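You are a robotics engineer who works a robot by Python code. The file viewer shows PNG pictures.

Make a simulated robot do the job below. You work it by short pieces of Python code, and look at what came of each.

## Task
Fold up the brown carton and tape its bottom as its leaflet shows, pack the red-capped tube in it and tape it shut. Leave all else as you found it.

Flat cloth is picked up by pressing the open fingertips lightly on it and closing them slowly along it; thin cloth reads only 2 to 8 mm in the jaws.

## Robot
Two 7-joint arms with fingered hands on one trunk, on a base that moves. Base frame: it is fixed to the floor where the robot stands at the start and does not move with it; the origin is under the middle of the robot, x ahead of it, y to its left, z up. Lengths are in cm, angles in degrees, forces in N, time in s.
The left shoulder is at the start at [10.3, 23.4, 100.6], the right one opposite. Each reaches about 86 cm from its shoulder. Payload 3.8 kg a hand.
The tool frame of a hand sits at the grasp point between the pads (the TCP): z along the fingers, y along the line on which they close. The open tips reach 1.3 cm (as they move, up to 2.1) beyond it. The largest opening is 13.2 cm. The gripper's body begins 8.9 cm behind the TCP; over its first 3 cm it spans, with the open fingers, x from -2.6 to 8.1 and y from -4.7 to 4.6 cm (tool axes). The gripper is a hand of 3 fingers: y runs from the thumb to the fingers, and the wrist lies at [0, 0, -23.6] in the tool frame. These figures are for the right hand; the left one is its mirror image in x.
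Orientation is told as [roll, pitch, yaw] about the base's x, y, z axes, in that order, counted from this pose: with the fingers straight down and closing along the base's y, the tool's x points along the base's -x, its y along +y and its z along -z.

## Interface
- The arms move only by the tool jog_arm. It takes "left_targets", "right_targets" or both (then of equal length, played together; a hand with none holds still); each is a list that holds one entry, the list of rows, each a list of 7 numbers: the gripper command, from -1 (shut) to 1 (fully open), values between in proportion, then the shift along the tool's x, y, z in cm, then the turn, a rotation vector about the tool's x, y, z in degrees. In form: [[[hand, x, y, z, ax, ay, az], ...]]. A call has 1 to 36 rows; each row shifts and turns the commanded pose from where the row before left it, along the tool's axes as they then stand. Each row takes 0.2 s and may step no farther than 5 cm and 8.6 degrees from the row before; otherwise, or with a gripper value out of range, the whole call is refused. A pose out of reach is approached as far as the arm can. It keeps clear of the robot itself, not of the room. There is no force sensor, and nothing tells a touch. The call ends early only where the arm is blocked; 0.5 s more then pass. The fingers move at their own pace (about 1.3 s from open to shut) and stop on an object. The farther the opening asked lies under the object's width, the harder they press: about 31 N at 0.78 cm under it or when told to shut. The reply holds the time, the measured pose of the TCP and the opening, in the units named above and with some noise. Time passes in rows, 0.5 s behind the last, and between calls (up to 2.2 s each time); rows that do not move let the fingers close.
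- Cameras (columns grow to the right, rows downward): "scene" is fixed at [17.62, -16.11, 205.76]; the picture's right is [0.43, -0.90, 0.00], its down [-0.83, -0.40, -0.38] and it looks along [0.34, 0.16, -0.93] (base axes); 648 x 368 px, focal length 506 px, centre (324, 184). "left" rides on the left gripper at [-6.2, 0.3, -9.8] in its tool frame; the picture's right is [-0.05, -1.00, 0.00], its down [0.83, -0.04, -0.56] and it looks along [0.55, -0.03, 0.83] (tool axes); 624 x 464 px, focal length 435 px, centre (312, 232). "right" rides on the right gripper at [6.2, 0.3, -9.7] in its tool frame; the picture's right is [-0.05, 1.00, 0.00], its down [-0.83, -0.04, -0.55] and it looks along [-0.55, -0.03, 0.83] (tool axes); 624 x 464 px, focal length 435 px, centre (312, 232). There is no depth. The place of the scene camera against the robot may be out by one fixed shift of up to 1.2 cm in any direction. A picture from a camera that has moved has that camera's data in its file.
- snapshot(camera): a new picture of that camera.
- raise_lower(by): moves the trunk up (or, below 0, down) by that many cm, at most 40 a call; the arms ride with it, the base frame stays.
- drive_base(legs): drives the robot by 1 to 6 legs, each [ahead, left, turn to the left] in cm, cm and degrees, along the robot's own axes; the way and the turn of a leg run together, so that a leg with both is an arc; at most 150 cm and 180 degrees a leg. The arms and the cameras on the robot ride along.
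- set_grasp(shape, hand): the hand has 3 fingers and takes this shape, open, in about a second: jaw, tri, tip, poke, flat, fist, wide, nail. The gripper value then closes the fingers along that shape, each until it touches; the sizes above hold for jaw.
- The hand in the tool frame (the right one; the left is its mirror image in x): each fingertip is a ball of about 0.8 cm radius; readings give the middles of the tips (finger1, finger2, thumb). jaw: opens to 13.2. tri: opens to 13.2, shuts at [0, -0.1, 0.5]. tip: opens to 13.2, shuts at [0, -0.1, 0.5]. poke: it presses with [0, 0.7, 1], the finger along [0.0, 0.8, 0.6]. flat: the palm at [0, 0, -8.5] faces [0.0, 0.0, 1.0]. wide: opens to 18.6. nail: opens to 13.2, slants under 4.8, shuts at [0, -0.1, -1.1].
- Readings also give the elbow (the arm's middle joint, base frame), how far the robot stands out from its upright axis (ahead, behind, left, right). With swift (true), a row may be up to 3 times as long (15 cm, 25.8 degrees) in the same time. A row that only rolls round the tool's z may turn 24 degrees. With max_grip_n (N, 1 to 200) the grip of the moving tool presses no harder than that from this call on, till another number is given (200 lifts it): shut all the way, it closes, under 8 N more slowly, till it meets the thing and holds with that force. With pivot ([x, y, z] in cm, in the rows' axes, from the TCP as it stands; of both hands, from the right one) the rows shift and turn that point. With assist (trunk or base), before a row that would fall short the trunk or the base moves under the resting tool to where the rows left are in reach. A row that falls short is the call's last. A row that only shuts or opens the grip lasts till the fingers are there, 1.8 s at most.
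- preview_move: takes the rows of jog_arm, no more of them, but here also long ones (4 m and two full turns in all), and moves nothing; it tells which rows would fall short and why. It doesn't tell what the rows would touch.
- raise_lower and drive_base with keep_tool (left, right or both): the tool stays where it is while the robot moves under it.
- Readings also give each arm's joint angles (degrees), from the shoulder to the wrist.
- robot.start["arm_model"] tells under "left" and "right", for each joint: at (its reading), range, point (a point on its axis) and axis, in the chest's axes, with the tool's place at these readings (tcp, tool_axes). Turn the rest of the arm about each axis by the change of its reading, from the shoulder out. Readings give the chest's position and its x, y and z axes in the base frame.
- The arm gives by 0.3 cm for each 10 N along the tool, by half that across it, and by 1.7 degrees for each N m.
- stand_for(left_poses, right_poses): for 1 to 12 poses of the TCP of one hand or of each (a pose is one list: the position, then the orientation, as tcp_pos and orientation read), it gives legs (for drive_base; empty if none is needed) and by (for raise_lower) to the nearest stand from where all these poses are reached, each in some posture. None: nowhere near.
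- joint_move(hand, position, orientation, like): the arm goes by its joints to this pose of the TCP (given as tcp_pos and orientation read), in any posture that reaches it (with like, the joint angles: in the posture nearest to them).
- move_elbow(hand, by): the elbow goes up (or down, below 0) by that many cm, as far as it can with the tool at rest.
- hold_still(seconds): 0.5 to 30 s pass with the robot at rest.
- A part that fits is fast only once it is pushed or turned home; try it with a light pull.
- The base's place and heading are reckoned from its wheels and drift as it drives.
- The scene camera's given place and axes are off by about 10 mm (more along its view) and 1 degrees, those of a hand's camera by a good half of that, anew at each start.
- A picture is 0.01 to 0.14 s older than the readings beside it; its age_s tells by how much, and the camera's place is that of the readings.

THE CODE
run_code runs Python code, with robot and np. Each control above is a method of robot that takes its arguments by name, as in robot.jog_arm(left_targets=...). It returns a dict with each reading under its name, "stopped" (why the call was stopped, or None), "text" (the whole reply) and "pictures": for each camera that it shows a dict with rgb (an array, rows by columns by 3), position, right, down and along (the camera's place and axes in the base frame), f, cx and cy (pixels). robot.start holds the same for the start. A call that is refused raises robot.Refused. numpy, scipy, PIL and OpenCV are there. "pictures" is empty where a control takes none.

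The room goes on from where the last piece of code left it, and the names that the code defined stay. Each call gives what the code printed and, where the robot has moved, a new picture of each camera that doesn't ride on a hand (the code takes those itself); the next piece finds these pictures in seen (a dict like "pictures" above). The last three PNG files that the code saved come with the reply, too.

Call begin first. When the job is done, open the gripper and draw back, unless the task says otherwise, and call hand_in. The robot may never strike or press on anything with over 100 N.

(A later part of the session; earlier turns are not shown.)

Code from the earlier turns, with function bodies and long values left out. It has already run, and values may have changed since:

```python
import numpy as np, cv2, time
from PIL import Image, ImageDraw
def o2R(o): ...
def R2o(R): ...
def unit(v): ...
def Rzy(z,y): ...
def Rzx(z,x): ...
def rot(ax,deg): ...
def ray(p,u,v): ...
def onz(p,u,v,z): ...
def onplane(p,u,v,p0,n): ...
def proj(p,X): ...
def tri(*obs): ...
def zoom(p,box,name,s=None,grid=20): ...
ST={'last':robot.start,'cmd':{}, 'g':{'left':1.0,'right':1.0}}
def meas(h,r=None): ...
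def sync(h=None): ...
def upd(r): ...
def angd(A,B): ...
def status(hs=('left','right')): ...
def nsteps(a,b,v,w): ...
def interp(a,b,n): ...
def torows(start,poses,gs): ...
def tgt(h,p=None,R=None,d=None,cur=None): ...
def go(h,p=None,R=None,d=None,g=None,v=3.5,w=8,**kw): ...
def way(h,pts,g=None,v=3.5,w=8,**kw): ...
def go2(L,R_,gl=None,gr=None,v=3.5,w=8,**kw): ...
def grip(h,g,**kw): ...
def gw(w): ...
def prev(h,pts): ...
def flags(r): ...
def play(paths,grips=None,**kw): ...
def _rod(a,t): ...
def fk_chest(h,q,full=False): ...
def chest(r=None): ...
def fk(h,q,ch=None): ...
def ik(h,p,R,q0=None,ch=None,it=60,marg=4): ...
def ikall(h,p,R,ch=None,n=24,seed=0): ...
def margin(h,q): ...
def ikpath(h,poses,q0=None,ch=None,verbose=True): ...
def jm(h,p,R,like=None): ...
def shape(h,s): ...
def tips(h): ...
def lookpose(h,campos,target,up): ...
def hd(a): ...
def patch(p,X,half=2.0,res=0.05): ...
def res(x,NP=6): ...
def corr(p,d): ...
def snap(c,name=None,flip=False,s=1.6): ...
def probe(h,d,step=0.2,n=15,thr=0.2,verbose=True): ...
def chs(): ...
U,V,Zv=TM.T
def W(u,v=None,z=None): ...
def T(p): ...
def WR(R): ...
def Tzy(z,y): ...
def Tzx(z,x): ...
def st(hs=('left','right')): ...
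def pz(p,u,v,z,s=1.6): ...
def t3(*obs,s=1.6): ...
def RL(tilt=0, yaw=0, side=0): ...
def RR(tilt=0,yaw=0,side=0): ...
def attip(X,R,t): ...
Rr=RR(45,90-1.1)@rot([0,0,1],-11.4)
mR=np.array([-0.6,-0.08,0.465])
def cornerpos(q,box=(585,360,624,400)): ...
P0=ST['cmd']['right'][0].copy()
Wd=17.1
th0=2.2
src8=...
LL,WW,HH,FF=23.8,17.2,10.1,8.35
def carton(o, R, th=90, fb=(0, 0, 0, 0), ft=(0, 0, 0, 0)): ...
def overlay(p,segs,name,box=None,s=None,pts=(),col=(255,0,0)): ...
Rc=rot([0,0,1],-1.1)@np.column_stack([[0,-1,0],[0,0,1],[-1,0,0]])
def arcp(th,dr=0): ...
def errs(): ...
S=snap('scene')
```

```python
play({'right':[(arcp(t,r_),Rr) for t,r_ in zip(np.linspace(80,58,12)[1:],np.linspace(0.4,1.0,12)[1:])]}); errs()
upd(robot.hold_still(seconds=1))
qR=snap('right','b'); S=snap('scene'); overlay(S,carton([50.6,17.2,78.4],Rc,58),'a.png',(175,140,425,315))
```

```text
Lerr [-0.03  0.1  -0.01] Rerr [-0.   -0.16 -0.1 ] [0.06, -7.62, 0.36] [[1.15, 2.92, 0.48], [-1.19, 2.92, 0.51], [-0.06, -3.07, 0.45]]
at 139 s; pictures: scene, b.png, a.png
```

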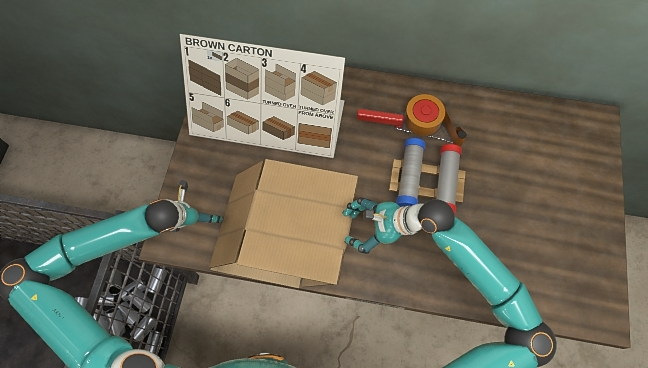

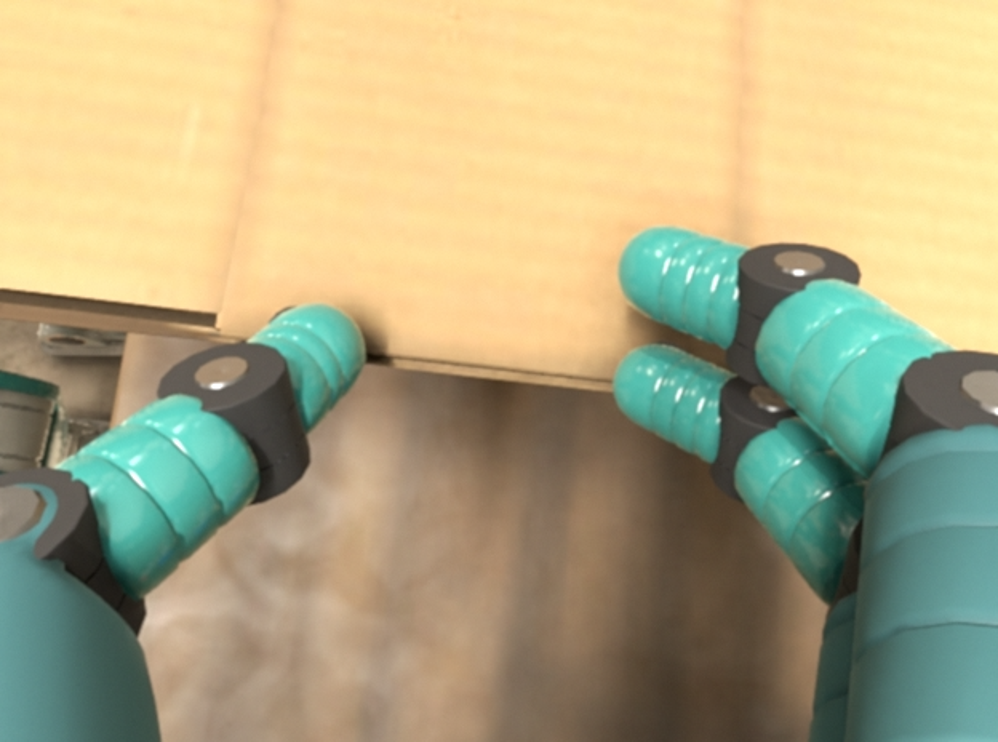

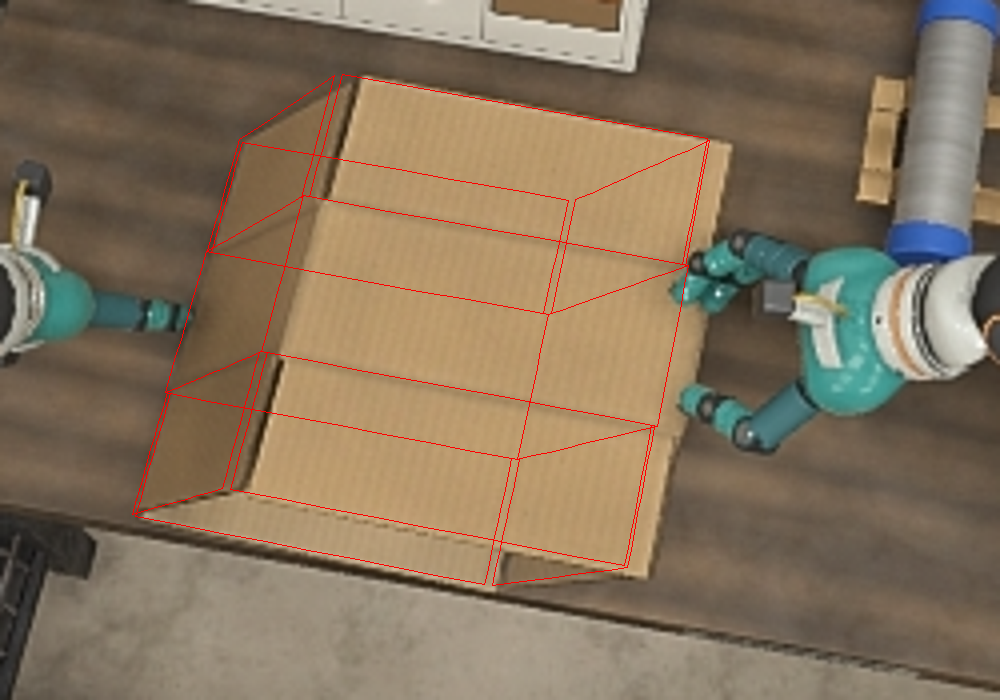

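```python
go('right',d=W([0,-1,1.5]),v=0.4); upd(robot.hold_still(seconds=2)); errs()
qR=snap('right','b'); S=snap('scene'); overlay(S,carton([50.6,16.9,78.4],Rc,53),'a.png',(175,140,425,315))
```

```text
Lerr [-0.03  0.1  -0.02] Rerr [ 0.02  0.   -0.15] [0.06, -7.48, 0.37] [[1.15, 2.92, 0.48], [-1.15, 2.91, 0.6], [-0.06, -3.07, 0.45]]
at 143 s; pictures: scene, b.png, a.png
```

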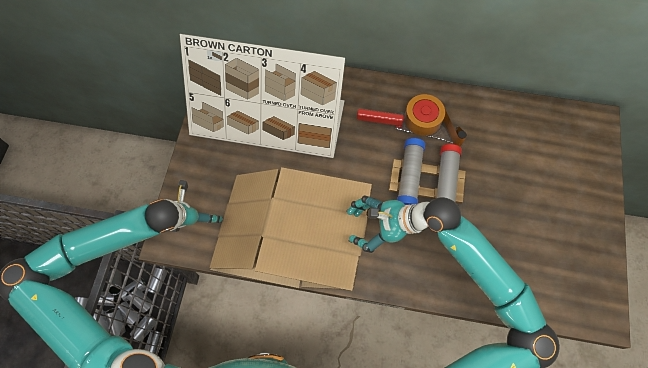

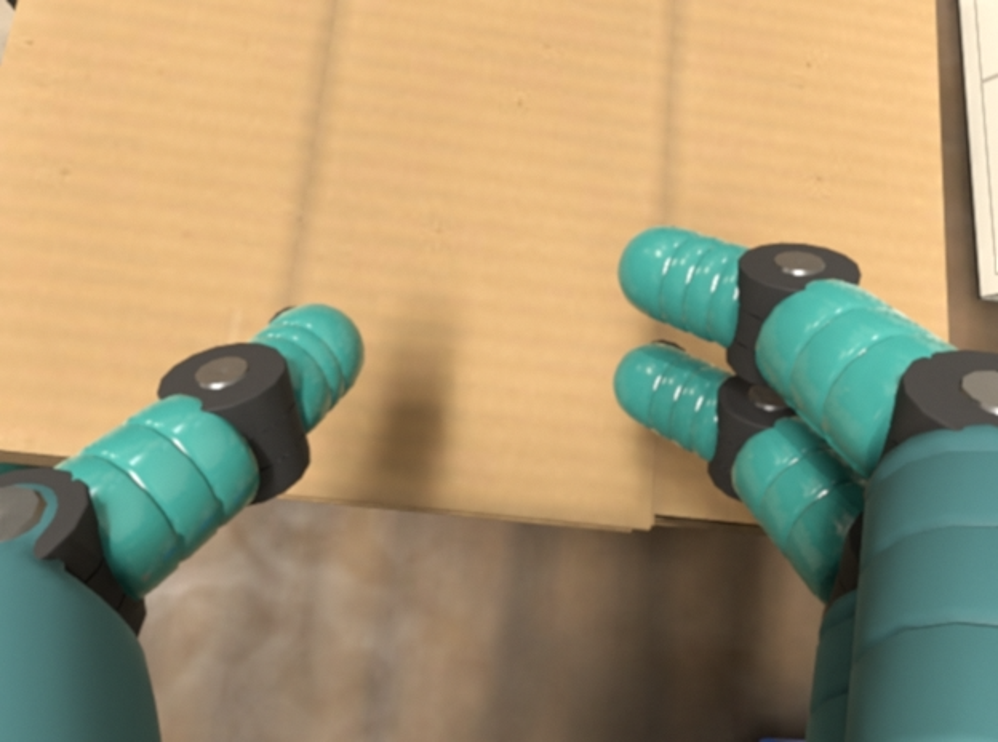

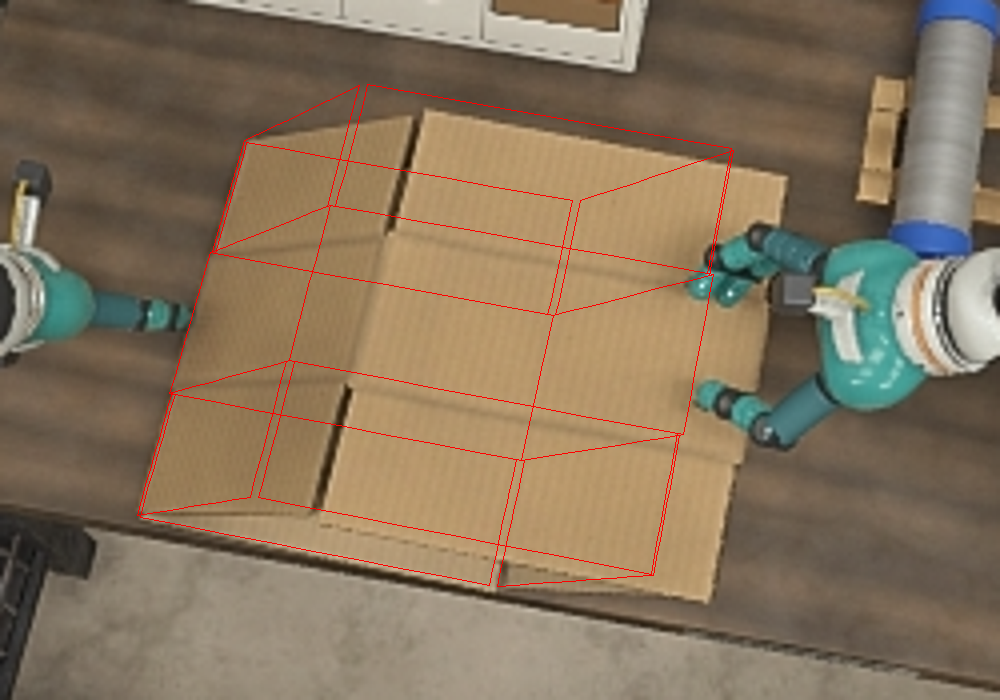

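```python
upd(robot.hold_still(seconds=5)); qR=snap('right'); S=snap('scene')
for u_ in (54.8,55.3,55.8): print(T(onplane(qR,652/1.6,527/1.6,W([u_,0,0]),U)))
Rc=rot([0,0,1],-1.0)@np.column_stack([[0,-1,0],[0,0,1],[-1,0,0]])
M=carton([50.6,16.9,78.4],Rc,35)
overlay(S,M,'a.png',(175,140,425,315)); overlay(qR,M,'b.png')
```

```text
[ 54.8  -20.7   89.47]
[ 55.3  -20.71  87.9 ]
[ 55.8  -20.72  86.33]
at 148 s; pictures: scene, a.png, b.png
```

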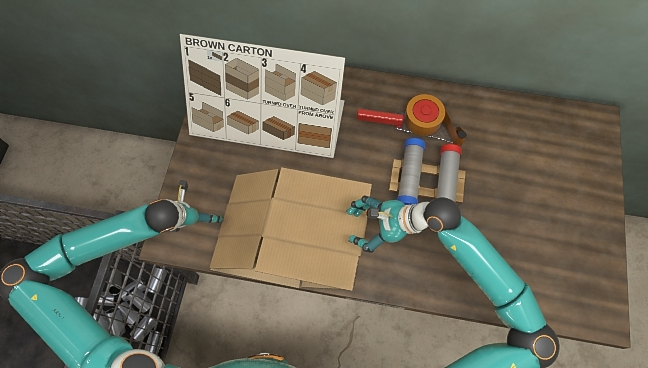

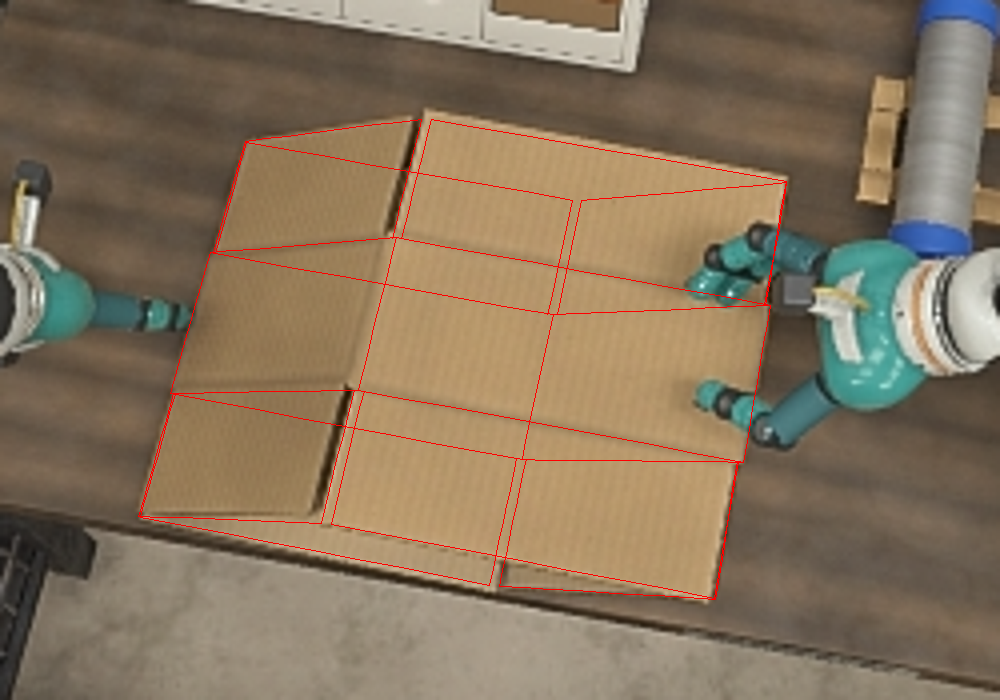

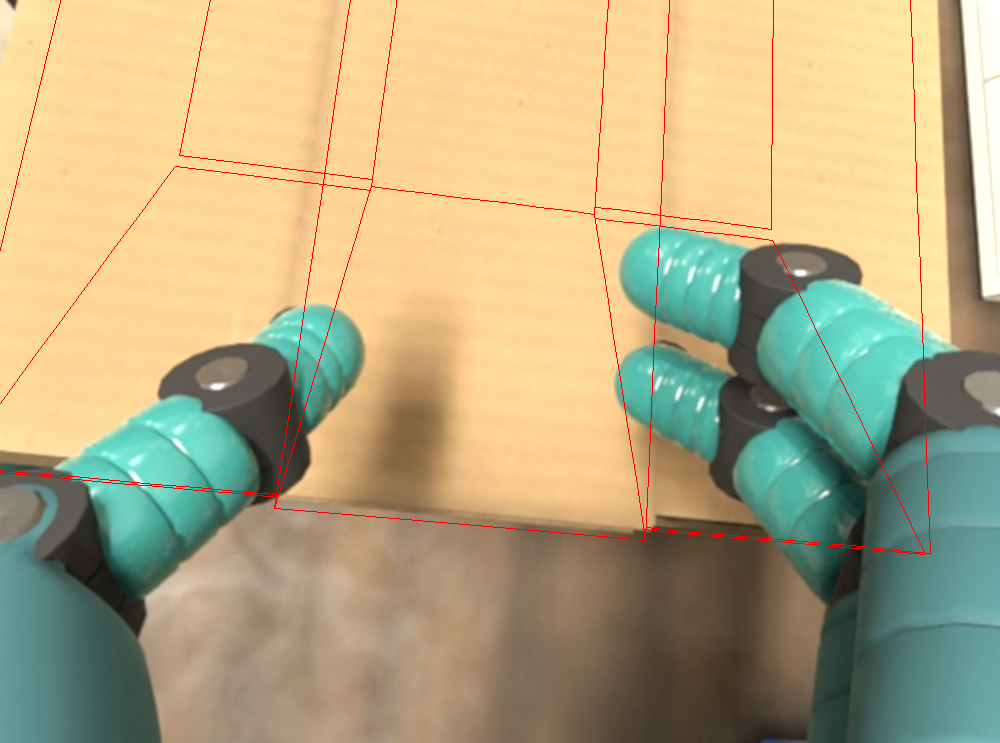

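```python
way('right',[(arcp(45,4),Rr),(arcp(32,2.5),Rr)],v=1.5); go('right',arcp(33,0.0),v=0.5); errs()
for (a,ra),(b,rb) in [((33,0.0),(45,0.3)),((45,0.3),(65,0.3)),((65,0.3),(85,0.25))]:
    play({'right':[(arcp(t,r_),Rr) for t,r_ in zip(np.linspace(a,b,11)[1:],np.linspace(ra,rb,11)[1:])]}); errs()
st(); print(T(tips('right'))); qR=snap('right','b'); S=snap('scene'); overlay(S,carton([50.6,17.0,78.4],Rc,85),'a.png',(175,140,425,315))
```

```text
Lerr [0.05 0.21 0.17] Rerr [ 0.1  -0.25  0.16] [0.04, -7.1, 0.51] [[1.16, 2.77, 0.41], [-1.15, 2.91, 0.6], [-0.06, -3.07, 0.45]]
Lerr [ 0.05  0.44 -0.  ] Rerr [ 0.08 -0.1   0.21] [0.0, -7.6, 0.43] [[1.18, 3.34, 0.57], [-1.15, 2.91, 0.6], [-0.06, -3.07, 0.45]]
Lerr [ 0.05  0.08 -0.03] Rerr [-0.23 -0.06  0.08] [0.0, -7.6, 0.43] [[1.23, 2.91, 0.55], [-1.15, 2.91, 0.6], [-0.06, -3.07, 0.45]]
Lerr [ 0.05  0.07 -0.03] Rerr [-0.05  0.04 -0.11] [-0.01, -7.44, 0.41] [[1.23, 2.95, 0.44], [-1.18, 3.03, 0.43], [-0.06, -3.07, 0.45]]
L T [50.5  25.29 79.73] z [ 0.35  0.06 -0.94] y [0.02 1.   0.07] w 13.1 | err [ 0.05  0.07 -0.03] 0.2 | q [  76   85  -50  123 -112   77  -34] elb [ 23.  47. 104.]
R T [49.71 -8.94 96.37] z [ 0.02  0.71 -0.71] y [0.98 0.12 0.14] w 4.53 | err [-0.05  0.04 -0.11] 0.2 | q [  93   68  -43  111  -70   66 -125] elb [ 35. -50. 104.]
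[[52.39 -7.43 97.32]
 [52.91 -9.11 95.67]
 [46.71 -9.02 95.58]]
at 159 s; pictures: scene, b.png, a.png
```

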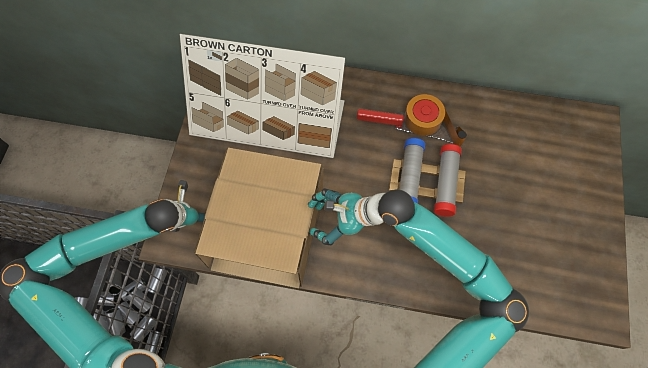

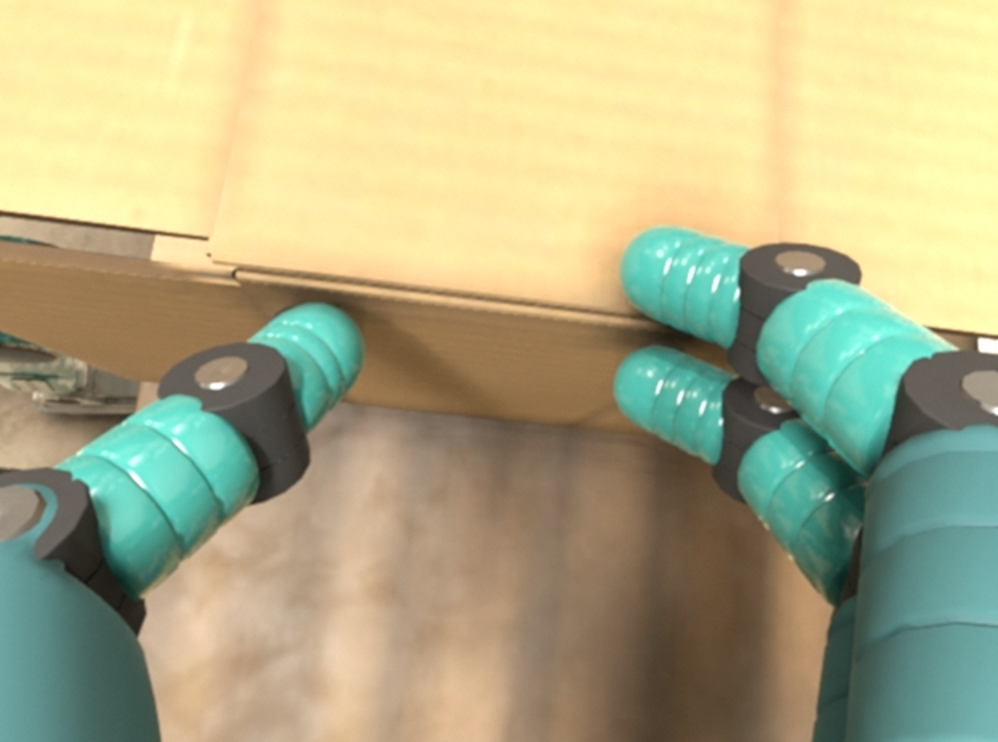

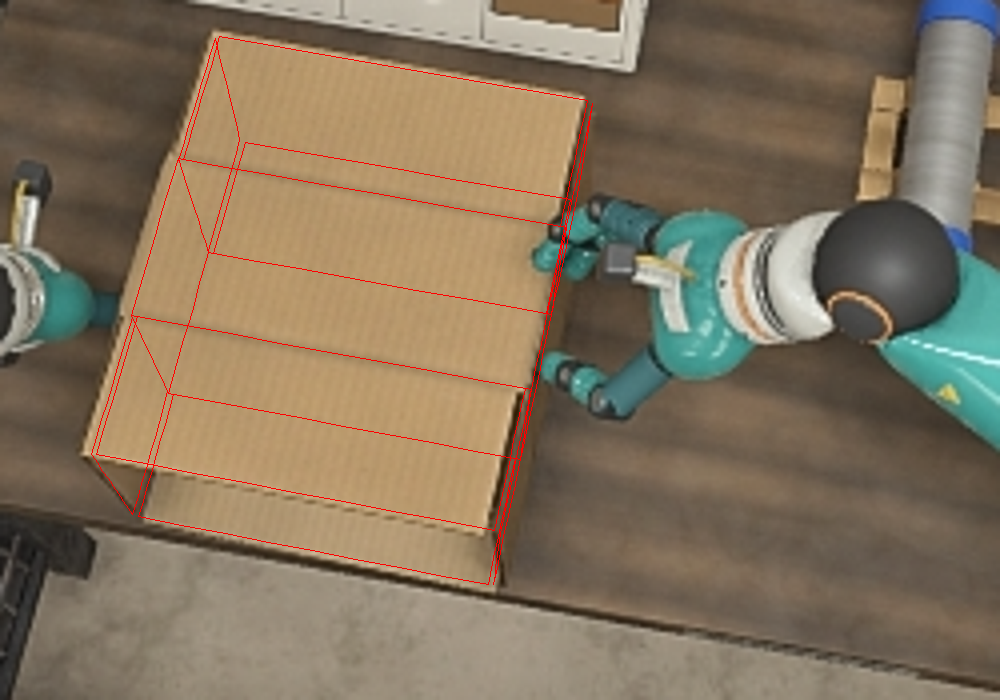

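```python
for i in range(7):
    go('right',d=[0,0,-0.25]); errs(); e=(meas('right')[0]-ST['cmd']['right'][0])[2]
    if e>0.25: break
st(); print(T(tips('right'))); qR=snap('right','b')
```

```text
Lerr [ 0.05  0.09 -0.04] Rerr [-0.08  0.06 -0.09] [-0.01, -7.47, 0.45] [[1.23, 2.95, 0.44], [-1.22, 3.03, 0.52], [-0.06, -3.07, 0.45]]
Lerr [ 0.06  0.1  -0.04] Rerr [-0.07 -0.03 -0.11] [-0.01, -7.47, 0.45] [[1.23, 2.95, 0.44], [-1.21, 3.02, 0.62], [-0.06, -3.07, 0.45]]
Lerr [ 0.05  0.08 -0.02] Rerr [ 0.09 -0.03  0.11] [0.05, -7.64, 0.47] [[1.23, 2.95, 0.44], [-1.21, 2.96, 0.54], [-0.06, -3.07, 0.45]]
Lerr [ 0.03  0.07 -0.02] Rerr [ 0.06 -0.03  0.37] [0.03, -7.51, 0.26] [[1.23, 2.95, 0.44], [-1.21, 2.96, 0.54], [-0.06, -3.07, 0.45]]
L T [50.47 25.29 79.74] z [ 0.35  0.06 -0.94] y [0.02 1.   0.07] w 13.01 | err [ 0.03  0.07 -0.02] 0.2 | q [  76   85  -50  123 -112   77  -34] elb [ 23.  47. 104.]
R T [49.83 -9.01 95.85] z [ 0.02  0.71 -0.7 ] y [0.98 0.12 0.15] w 4.4 | err [ 0.06 -0.03  0.37] 0.6 | q [  92   68  -43  112  -71   65 -126] elb [ 35. -51. 104.]
[[52.5  -7.5  96.83]
 [52.97 -9.11 95.07]
 [46.83 -9.1  95.04]]
at 162 s; pictures: scene, b.png
```

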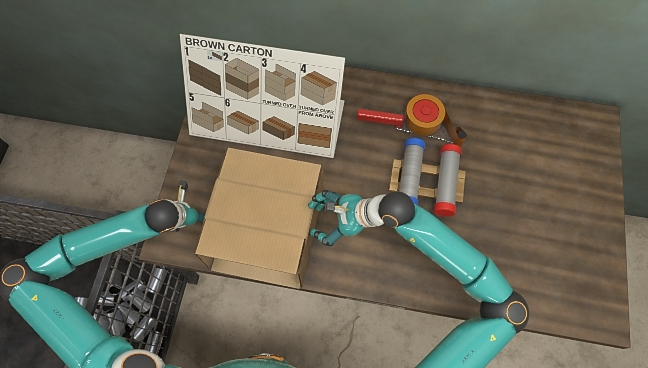

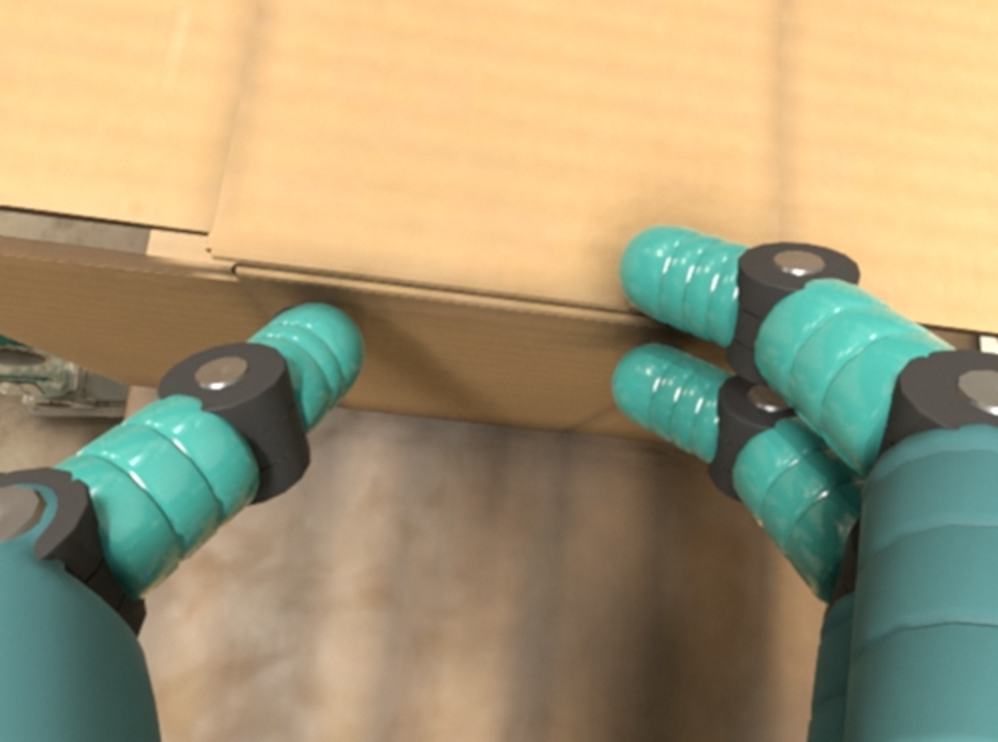

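```python
way('left',[(ST['cmd']['left'][0]+W([0,3,1]),None),(W(46,31,106),RL(30))],v=2.5)
mV=np.array([0.32,1.46,0.47])  # point between the upper tip and the lower tip line, tool frame
mV=(np.array([1.23,2.95,0.44])@rot([0,0,1],-11.4).T*[1,0,1]+mR@rot([0,0,1],-11.4).T*[1,0,1])/2; mV=rot([0,0,1],11.4)@mV; print(mV)
pc,Rc_=ST['cmd']['right']; Vm=T(pc+Rc_@mV); print(Vm)
Bv=np.array([Vm[0],-7.05,78.3]); rad=np.linalg.norm((Vm-Bv)[1:]); tha=np.degrees(np.arctan2(Vm[2]-Bv[2],-(Vm[1]-Bv[1]))); print(rad,tha)
def dd(th): a=np.radians(th/2); return (0.8-1.17*np.cos(a))/np.sin(a)
def arc2(th,dr=0):
    t=np.radians(th); X=Bv+(rad+dr)*np.array([0,-np.cos(t),np.sin(t)])+(dd(th)-dd(tha))*np.array([0,-np.cos(t/2),np.sin(t/2)])
    R=rot(U,-(th-tha)/2)@Rr
    return W(X)-R@mV,R
print(T(arc2(130)[1][:,2])); ikpath('right',[arc2(t) for t in (100,115,130,145)])
for a,b in [(tha,95),(95,105)]:
    play({'right':[arc2(t,0.05) for t in np.linspace(a,b,8)[1:]]}); errs()
qR=snap('right','b'); S=snap('scene'); overlay(S,carton([50.6,17.0,78.4],Rc,105),'a.png',(155,130,405,305))
```

```text
[0.58 0.12 0.45]
[49.78 -8.24 95.58]
17.323507574029232 86.05051870304578
[ 0.01  0.39 -0.92]
[ 102   60  -50  108  -77   70 -118] 0.0 0.0 elb [ 49. -34. 105.]
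[ 109   51  -56  102  -81   75 -112] 0.0 0.0 elb [ 50. -28. 107.]
[ 115   42  -63   95  -84   79 -109] 0.0 0.0 elb [ 50. -22. 108.]
[ 119   33  -69   87  -86   81 -108] 0.0 0.0 elb [ 49. -17. 108.]
Lerr [-0.05 -0.04  0.15] Rerr [-0.05  0.04  0.19] [-0.01, -7.43, 0.45] [[1.23, 2.95, 0.44], [-1.21, 2.96, 0.54], [-0.06, -3.07, 0.45]]
Lerr [-0.03 -0.04  0.14] Rerr [-0.01  0.    0.07] [-0.01, -7.43, 0.45] [[1.21, 3.03, 0.61], [-1.21, 2.96, 0.54], [-0.06, -3.07, 0.45]]
at 169 s; pictures: scene, b.png, a.png
```

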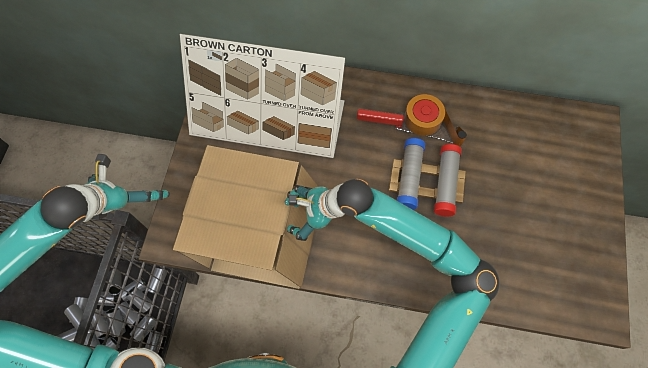

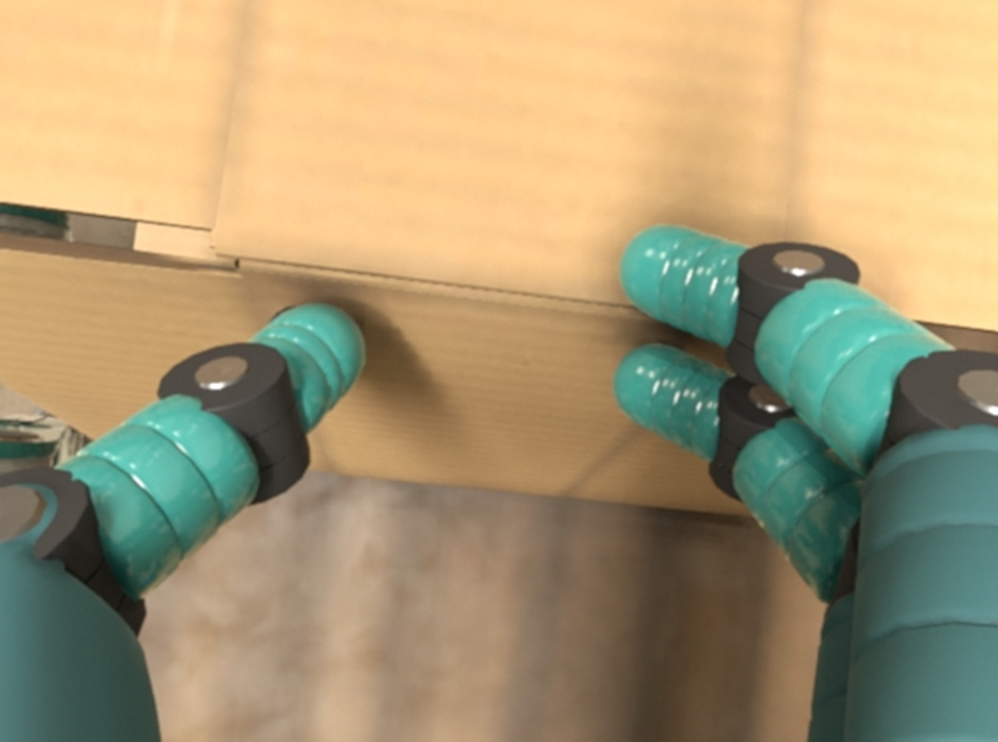

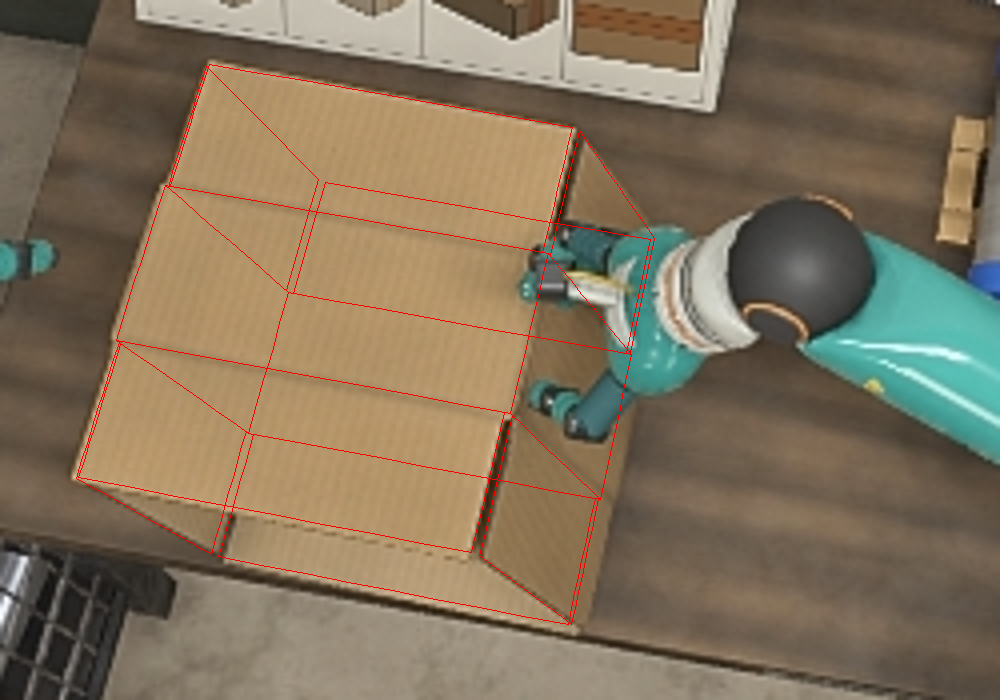

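```python
for (a,ra),(b,rb) in [((105,0.05),(115,-0.15)),((115,-0.15),(125,-0.25))]:
    play({'right':[arc2(t,r_) for t,r_ in zip(np.linspace(a,b,8)[1:],np.linspace(ra,rb,8)[1:])]}); errs()
S=snap('scene'); overlay(S,carton([50.6,17.0,78.4],Rc,125),'a.png',(135,130,385,305))
play({'right':[arc2(t,r_) for t,r_ in zip(np.linspace(125,95,20)[1:],np.linspace(-0.25,0.4,20)[1:])]}); errs()
play({'right':[arc2(t,r_) for t,r_ in zip(np.linspace(95,76,14)[1:],np.linspace(0.4,0.6,14)[1:])]}); errs()
upd(robot.hold_still(seconds=1))
qR=snap('right','b'); S=snap('scene'); overlay(S,carton([50.6,17.0,78.4],Rc,85),'c.png',(155,130,405,305))
```

```text
Lerr [-0.06 -0.03  0.15] Rerr [-0.09  0.12  0.11] [-0.01, -7.43, 0.45] [[1.22, 2.95, 0.61], [-1.21, 2.96, 0.54], [-0.06, -3.07, 0.45]]
Lerr [-0.04 -0.05  0.14] Rerr [ 0.03  0.11 -0.  ] [-0.01, -7.43, 0.45] [[1.15, 2.98, 0.58], [-1.21, 2.96, 0.54], [-0.06, -3.07, 0.45]]
Lerr [-0.03 -0.04  0.14] Rerr [ 0.08  0.13 -0.27] [-0.01, -7.43, 0.45] [[1.19, 3.04, 0.53], [-1.21, 2.96, 0.54], [-0.06, -3.07, 0.45]]
Lerr [-0.04 -0.06  0.15] Rerr [-0.1   0.09 -0.22] [-0.01, -7.43, 0.45] [[1.19, 3.04, 0.53], [-1.21, 2.96, 0.54], [-0.06, -3.07, 0.45]]
at 181 s; pictures: scene, a.png, b.png, c.png
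```

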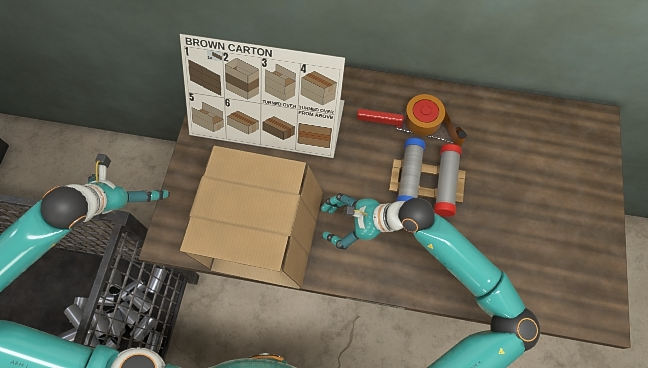

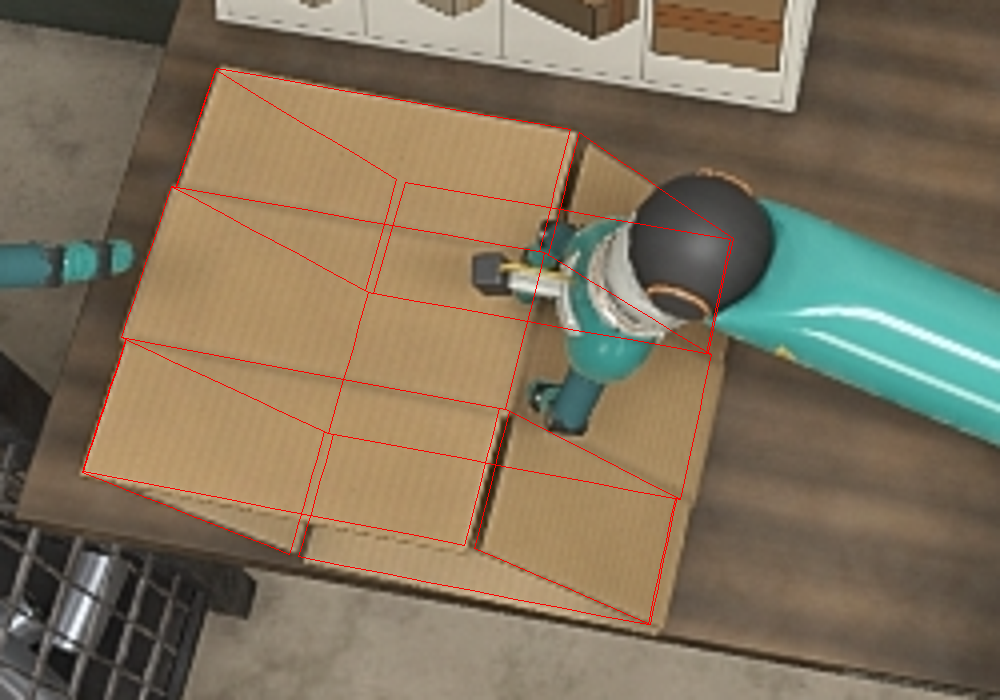

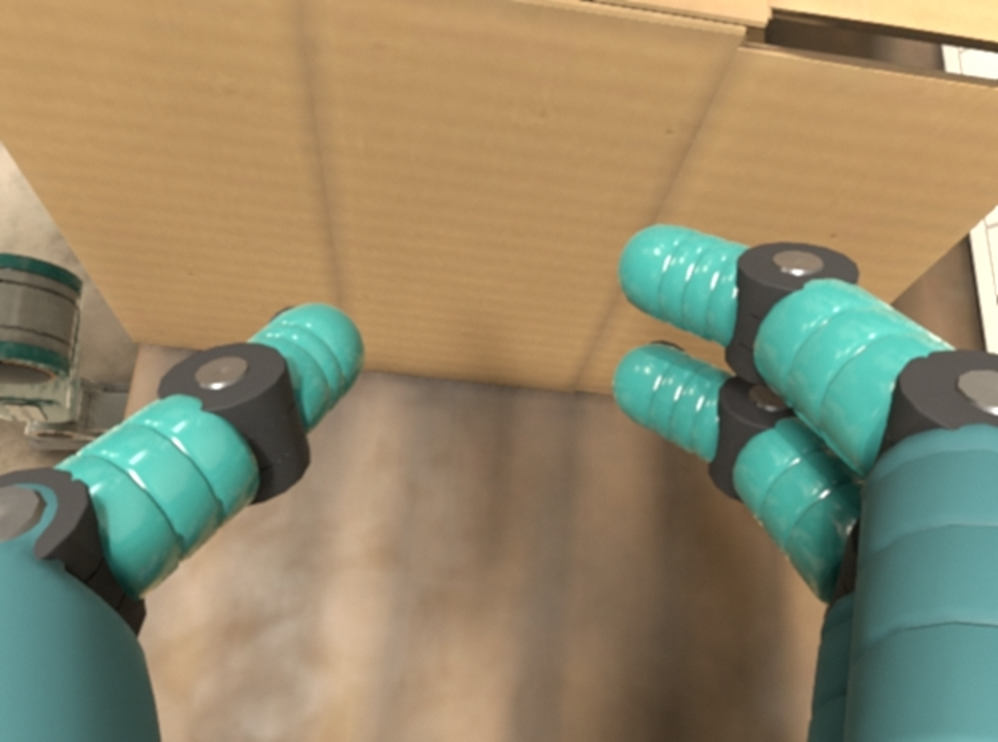

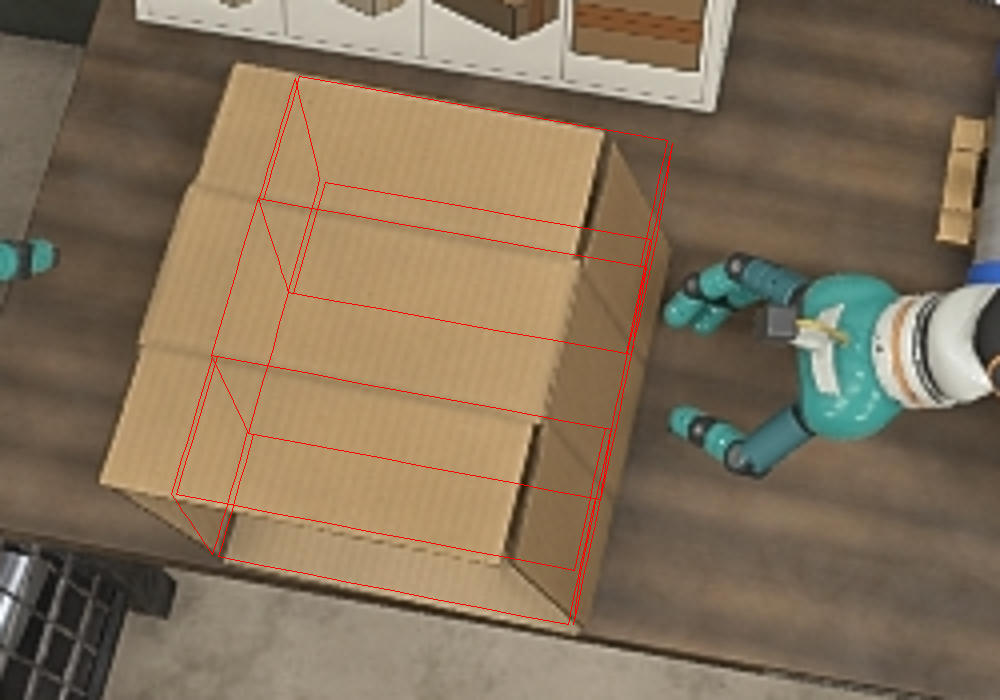

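```python
go('right',W(50,-9,101),RR(35,90-1)); upd(robot.hold_still(seconds=0.5)); qR=snap('right','b',s=2); st(['right']); print(T(qR['position']))
```

```text
R T [ 49.97  -9.08 101.01] z [ 0.01  0.57 -0.82] y [ 1.   -0.02  0.01] w 4.41 | err [-0.03 -0.08  0.01] 0.4 | q [ 106   65  -46  106  -70   79 -108] elb [ 37. -48. 108.]
[ 50.31  -9.66 112.9 ]
at 182 s; pictures: scene, b.png
```

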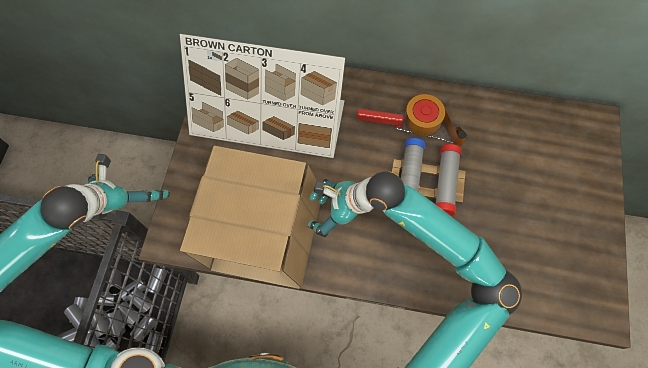

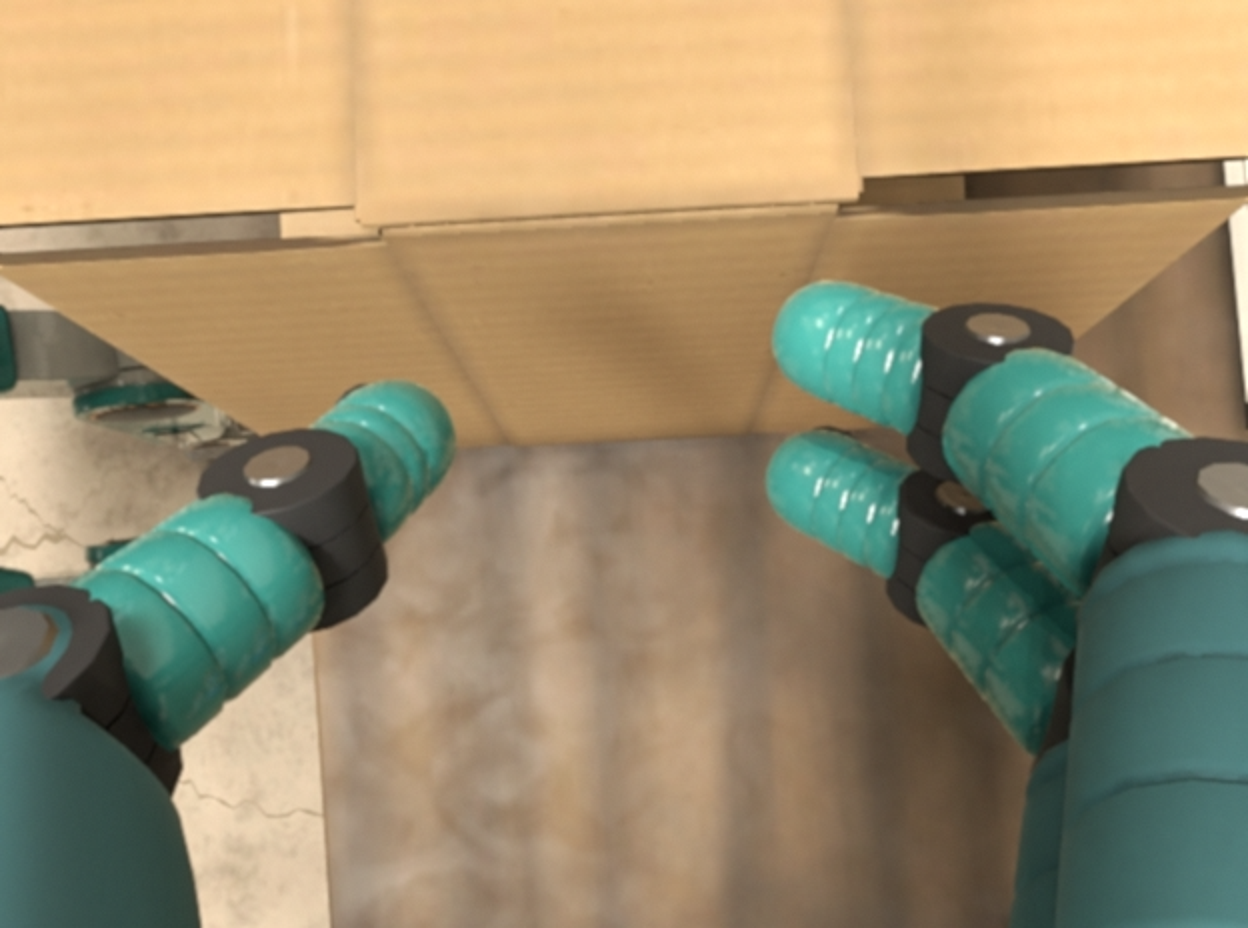

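```python
for z in (95.3,95.6,95.9): print(pz(qR,357,224,z,2),pz(qR,861,198,z,2),pz(qR,382,240,z,2),pz(qR,838,215,z,2))
print(pz(qR,508,445,78.3,2),pz(qR,750,433,78.3,2))
```

```text
[44.8  -3.85 95.3 ] [55.1  -4.16 95.3 ] [45.29 -4.22 95.3 ] [54.61 -4.46 95.3 ]
[44.89 -3.95 95.6 ] [55.01 -4.25 95.6 ] [45.38 -4.31 95.6 ] [54.53 -4.55 95.6 ]
[44.99 -4.05 95.9 ] [54.93 -4.34 95.9 ] [45.46 -4.41 95.9 ] [54.46 -4.64 95.9 ]
[44.95 -7.6  78.3 ] [54.6  -7.85 78.3 ]
at 182 s; pictures: none, as the robot has not moved
```

```python
def toparc(th,v0,th_s,dz=0): 
    t=np.radians(th); ts=np.radians(th_s)
    return attip([50,v0-17.4*(np.cos(t)-np.cos(ts)),78.4+17.5*np.sin(t)+0.8+dz],Rr,mR),Rr
go('right',*toparc(101,-0.5,101,2),v=2); go('right',*toparc(101,-0.5,101,0.3),v=0.6)
dz=0.3
for i in range(6):
    dz-=0.15; go('right',*toparc(101,-0.5,101,dz)); e=(meas('right')[0]-ST['cmd']['right'][0])[2]; print(round(dz,2),round(e,2))
    if e>0.12 and dz<0: break
for a,b in [(101,85),(85,68)]:
    play({'right':[toparc(t,-0.5,101,dz) for t in np.linspace(a,b,11)[1:]]}); errs()
S=snap('scene'); overlay(S,carton([50.6,17.0,78.4],Rc,68),'c.png',(155,130,405,305))
play({'right':[toparc(t,-0.5,101,dz) for t in np.linspace(68,90,14)[1:]]}); errs()
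go('right',d=[0,0,2],v=0.5)
go('right',W(50,-11,101),RR(35,90-1)); upd(robot.hold_still(seconds=0.5)); qR=snap('right','b',s=1.6)
```

```text
0.15 -0.08
0.0 0.02
-0.15 0.17
Lerr [-0.06 -0.04  0.16] Rerr [-0.03  0.07  0.29] [-0.01, -7.43, 0.45] [[1.19, 3.04, 0.53], [-1.21, 2.96, 0.54], [-0.06, -3.07, 0.45]]
Lerr [-0.1  -0.09  0.17] Rerr [-0.23  0.06  0.42] [-0.01, -7.43, 0.45] [[1.19, 3.04, 0.53], [-1.21, 2.96, 0.54], [0.02, -3.24, 0.41]]
Lerr [-0.06 -0.03  0.16] Rerr [-0.02  0.02  0.16] [-0.01, -7.43, 0.45] [[1.19, 3.04, 0.53], [-1.21, 2.96, 0.54], [0.07, -3.09, 0.4]]
at 196 s; pictures: scene, c.png, b.png
```

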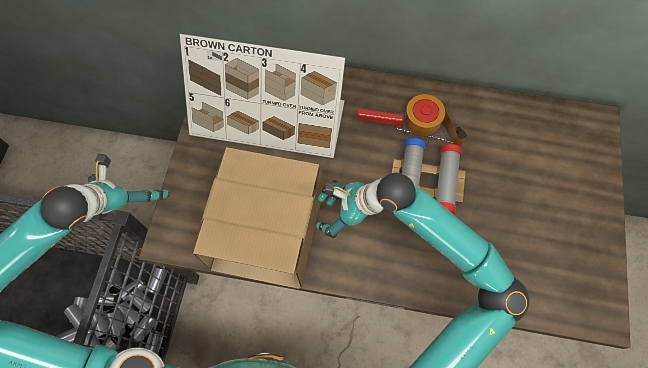

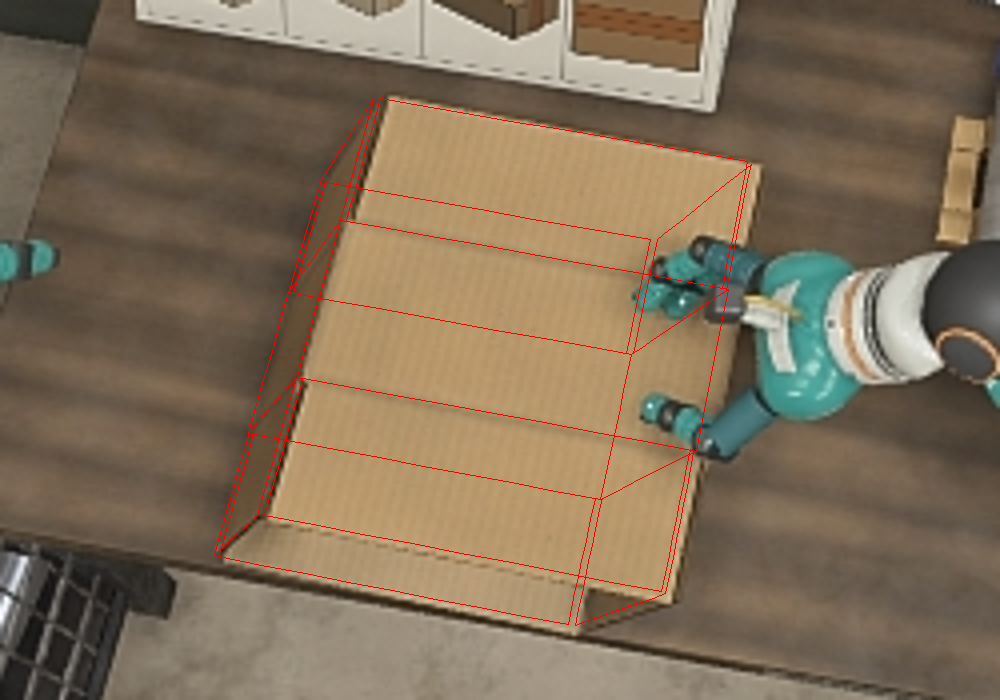

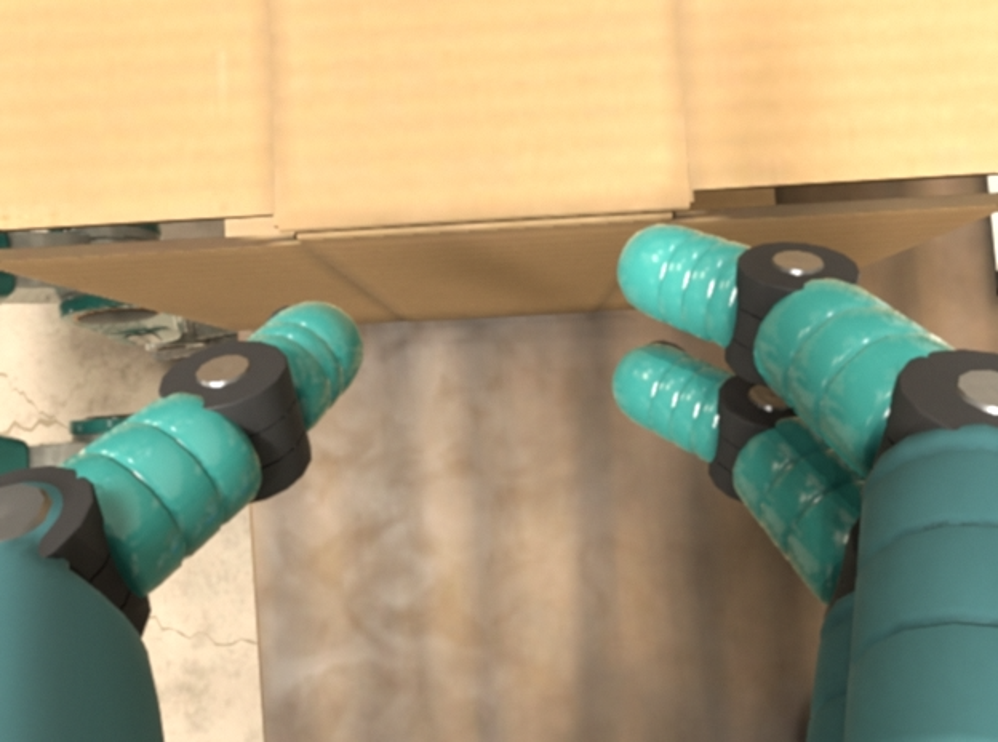

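```python
print(pz(qR,297,239,95.8),pz(qR,672,219,95.8)); print(pz(qR,400,319,78.3),pz(qR,597,309,78.3))
```

```text
[45.33 -7.45 95.8 ] [54.52 -7.73 95.8 ]
[44.8  -7.56 78.3 ] [54.58 -7.85 78.3 ]
at 196 s; pictures: none, as the robot has not moved
```

```python
go('right',W(46,-24,104),RR(30,20),g=gw(7))
go('left',W(36,24,108),RL(20,40)); qa=snap('left','a')
go('left',W(46,30,108),RL(20,40)); qb=snap('left','b'); st()
```

```text
L T [ 45.96  29.86 108.24] z [ 0.26  0.21 -0.94] y [-0.64  0.77 -0.  ] w 13.14 | err [-0.04 -0.14  0.24] 0.3 | q [132  93 -64 111 -81 112  -5] elb [ 22.  45. 118.]
R T [ 46.02 -24.01 103.86] z [ 0.47  0.17 -0.87] y [ 0.34 -0.94 -0.  ] w 6.98 | err [ 0.02 -0.01 -0.14] 0.2 | q [116  90 -47 132 -81  89 -34] elb [ 28. -55. 115.]
at 202 s; pictures: scene, a.png, b.png
```

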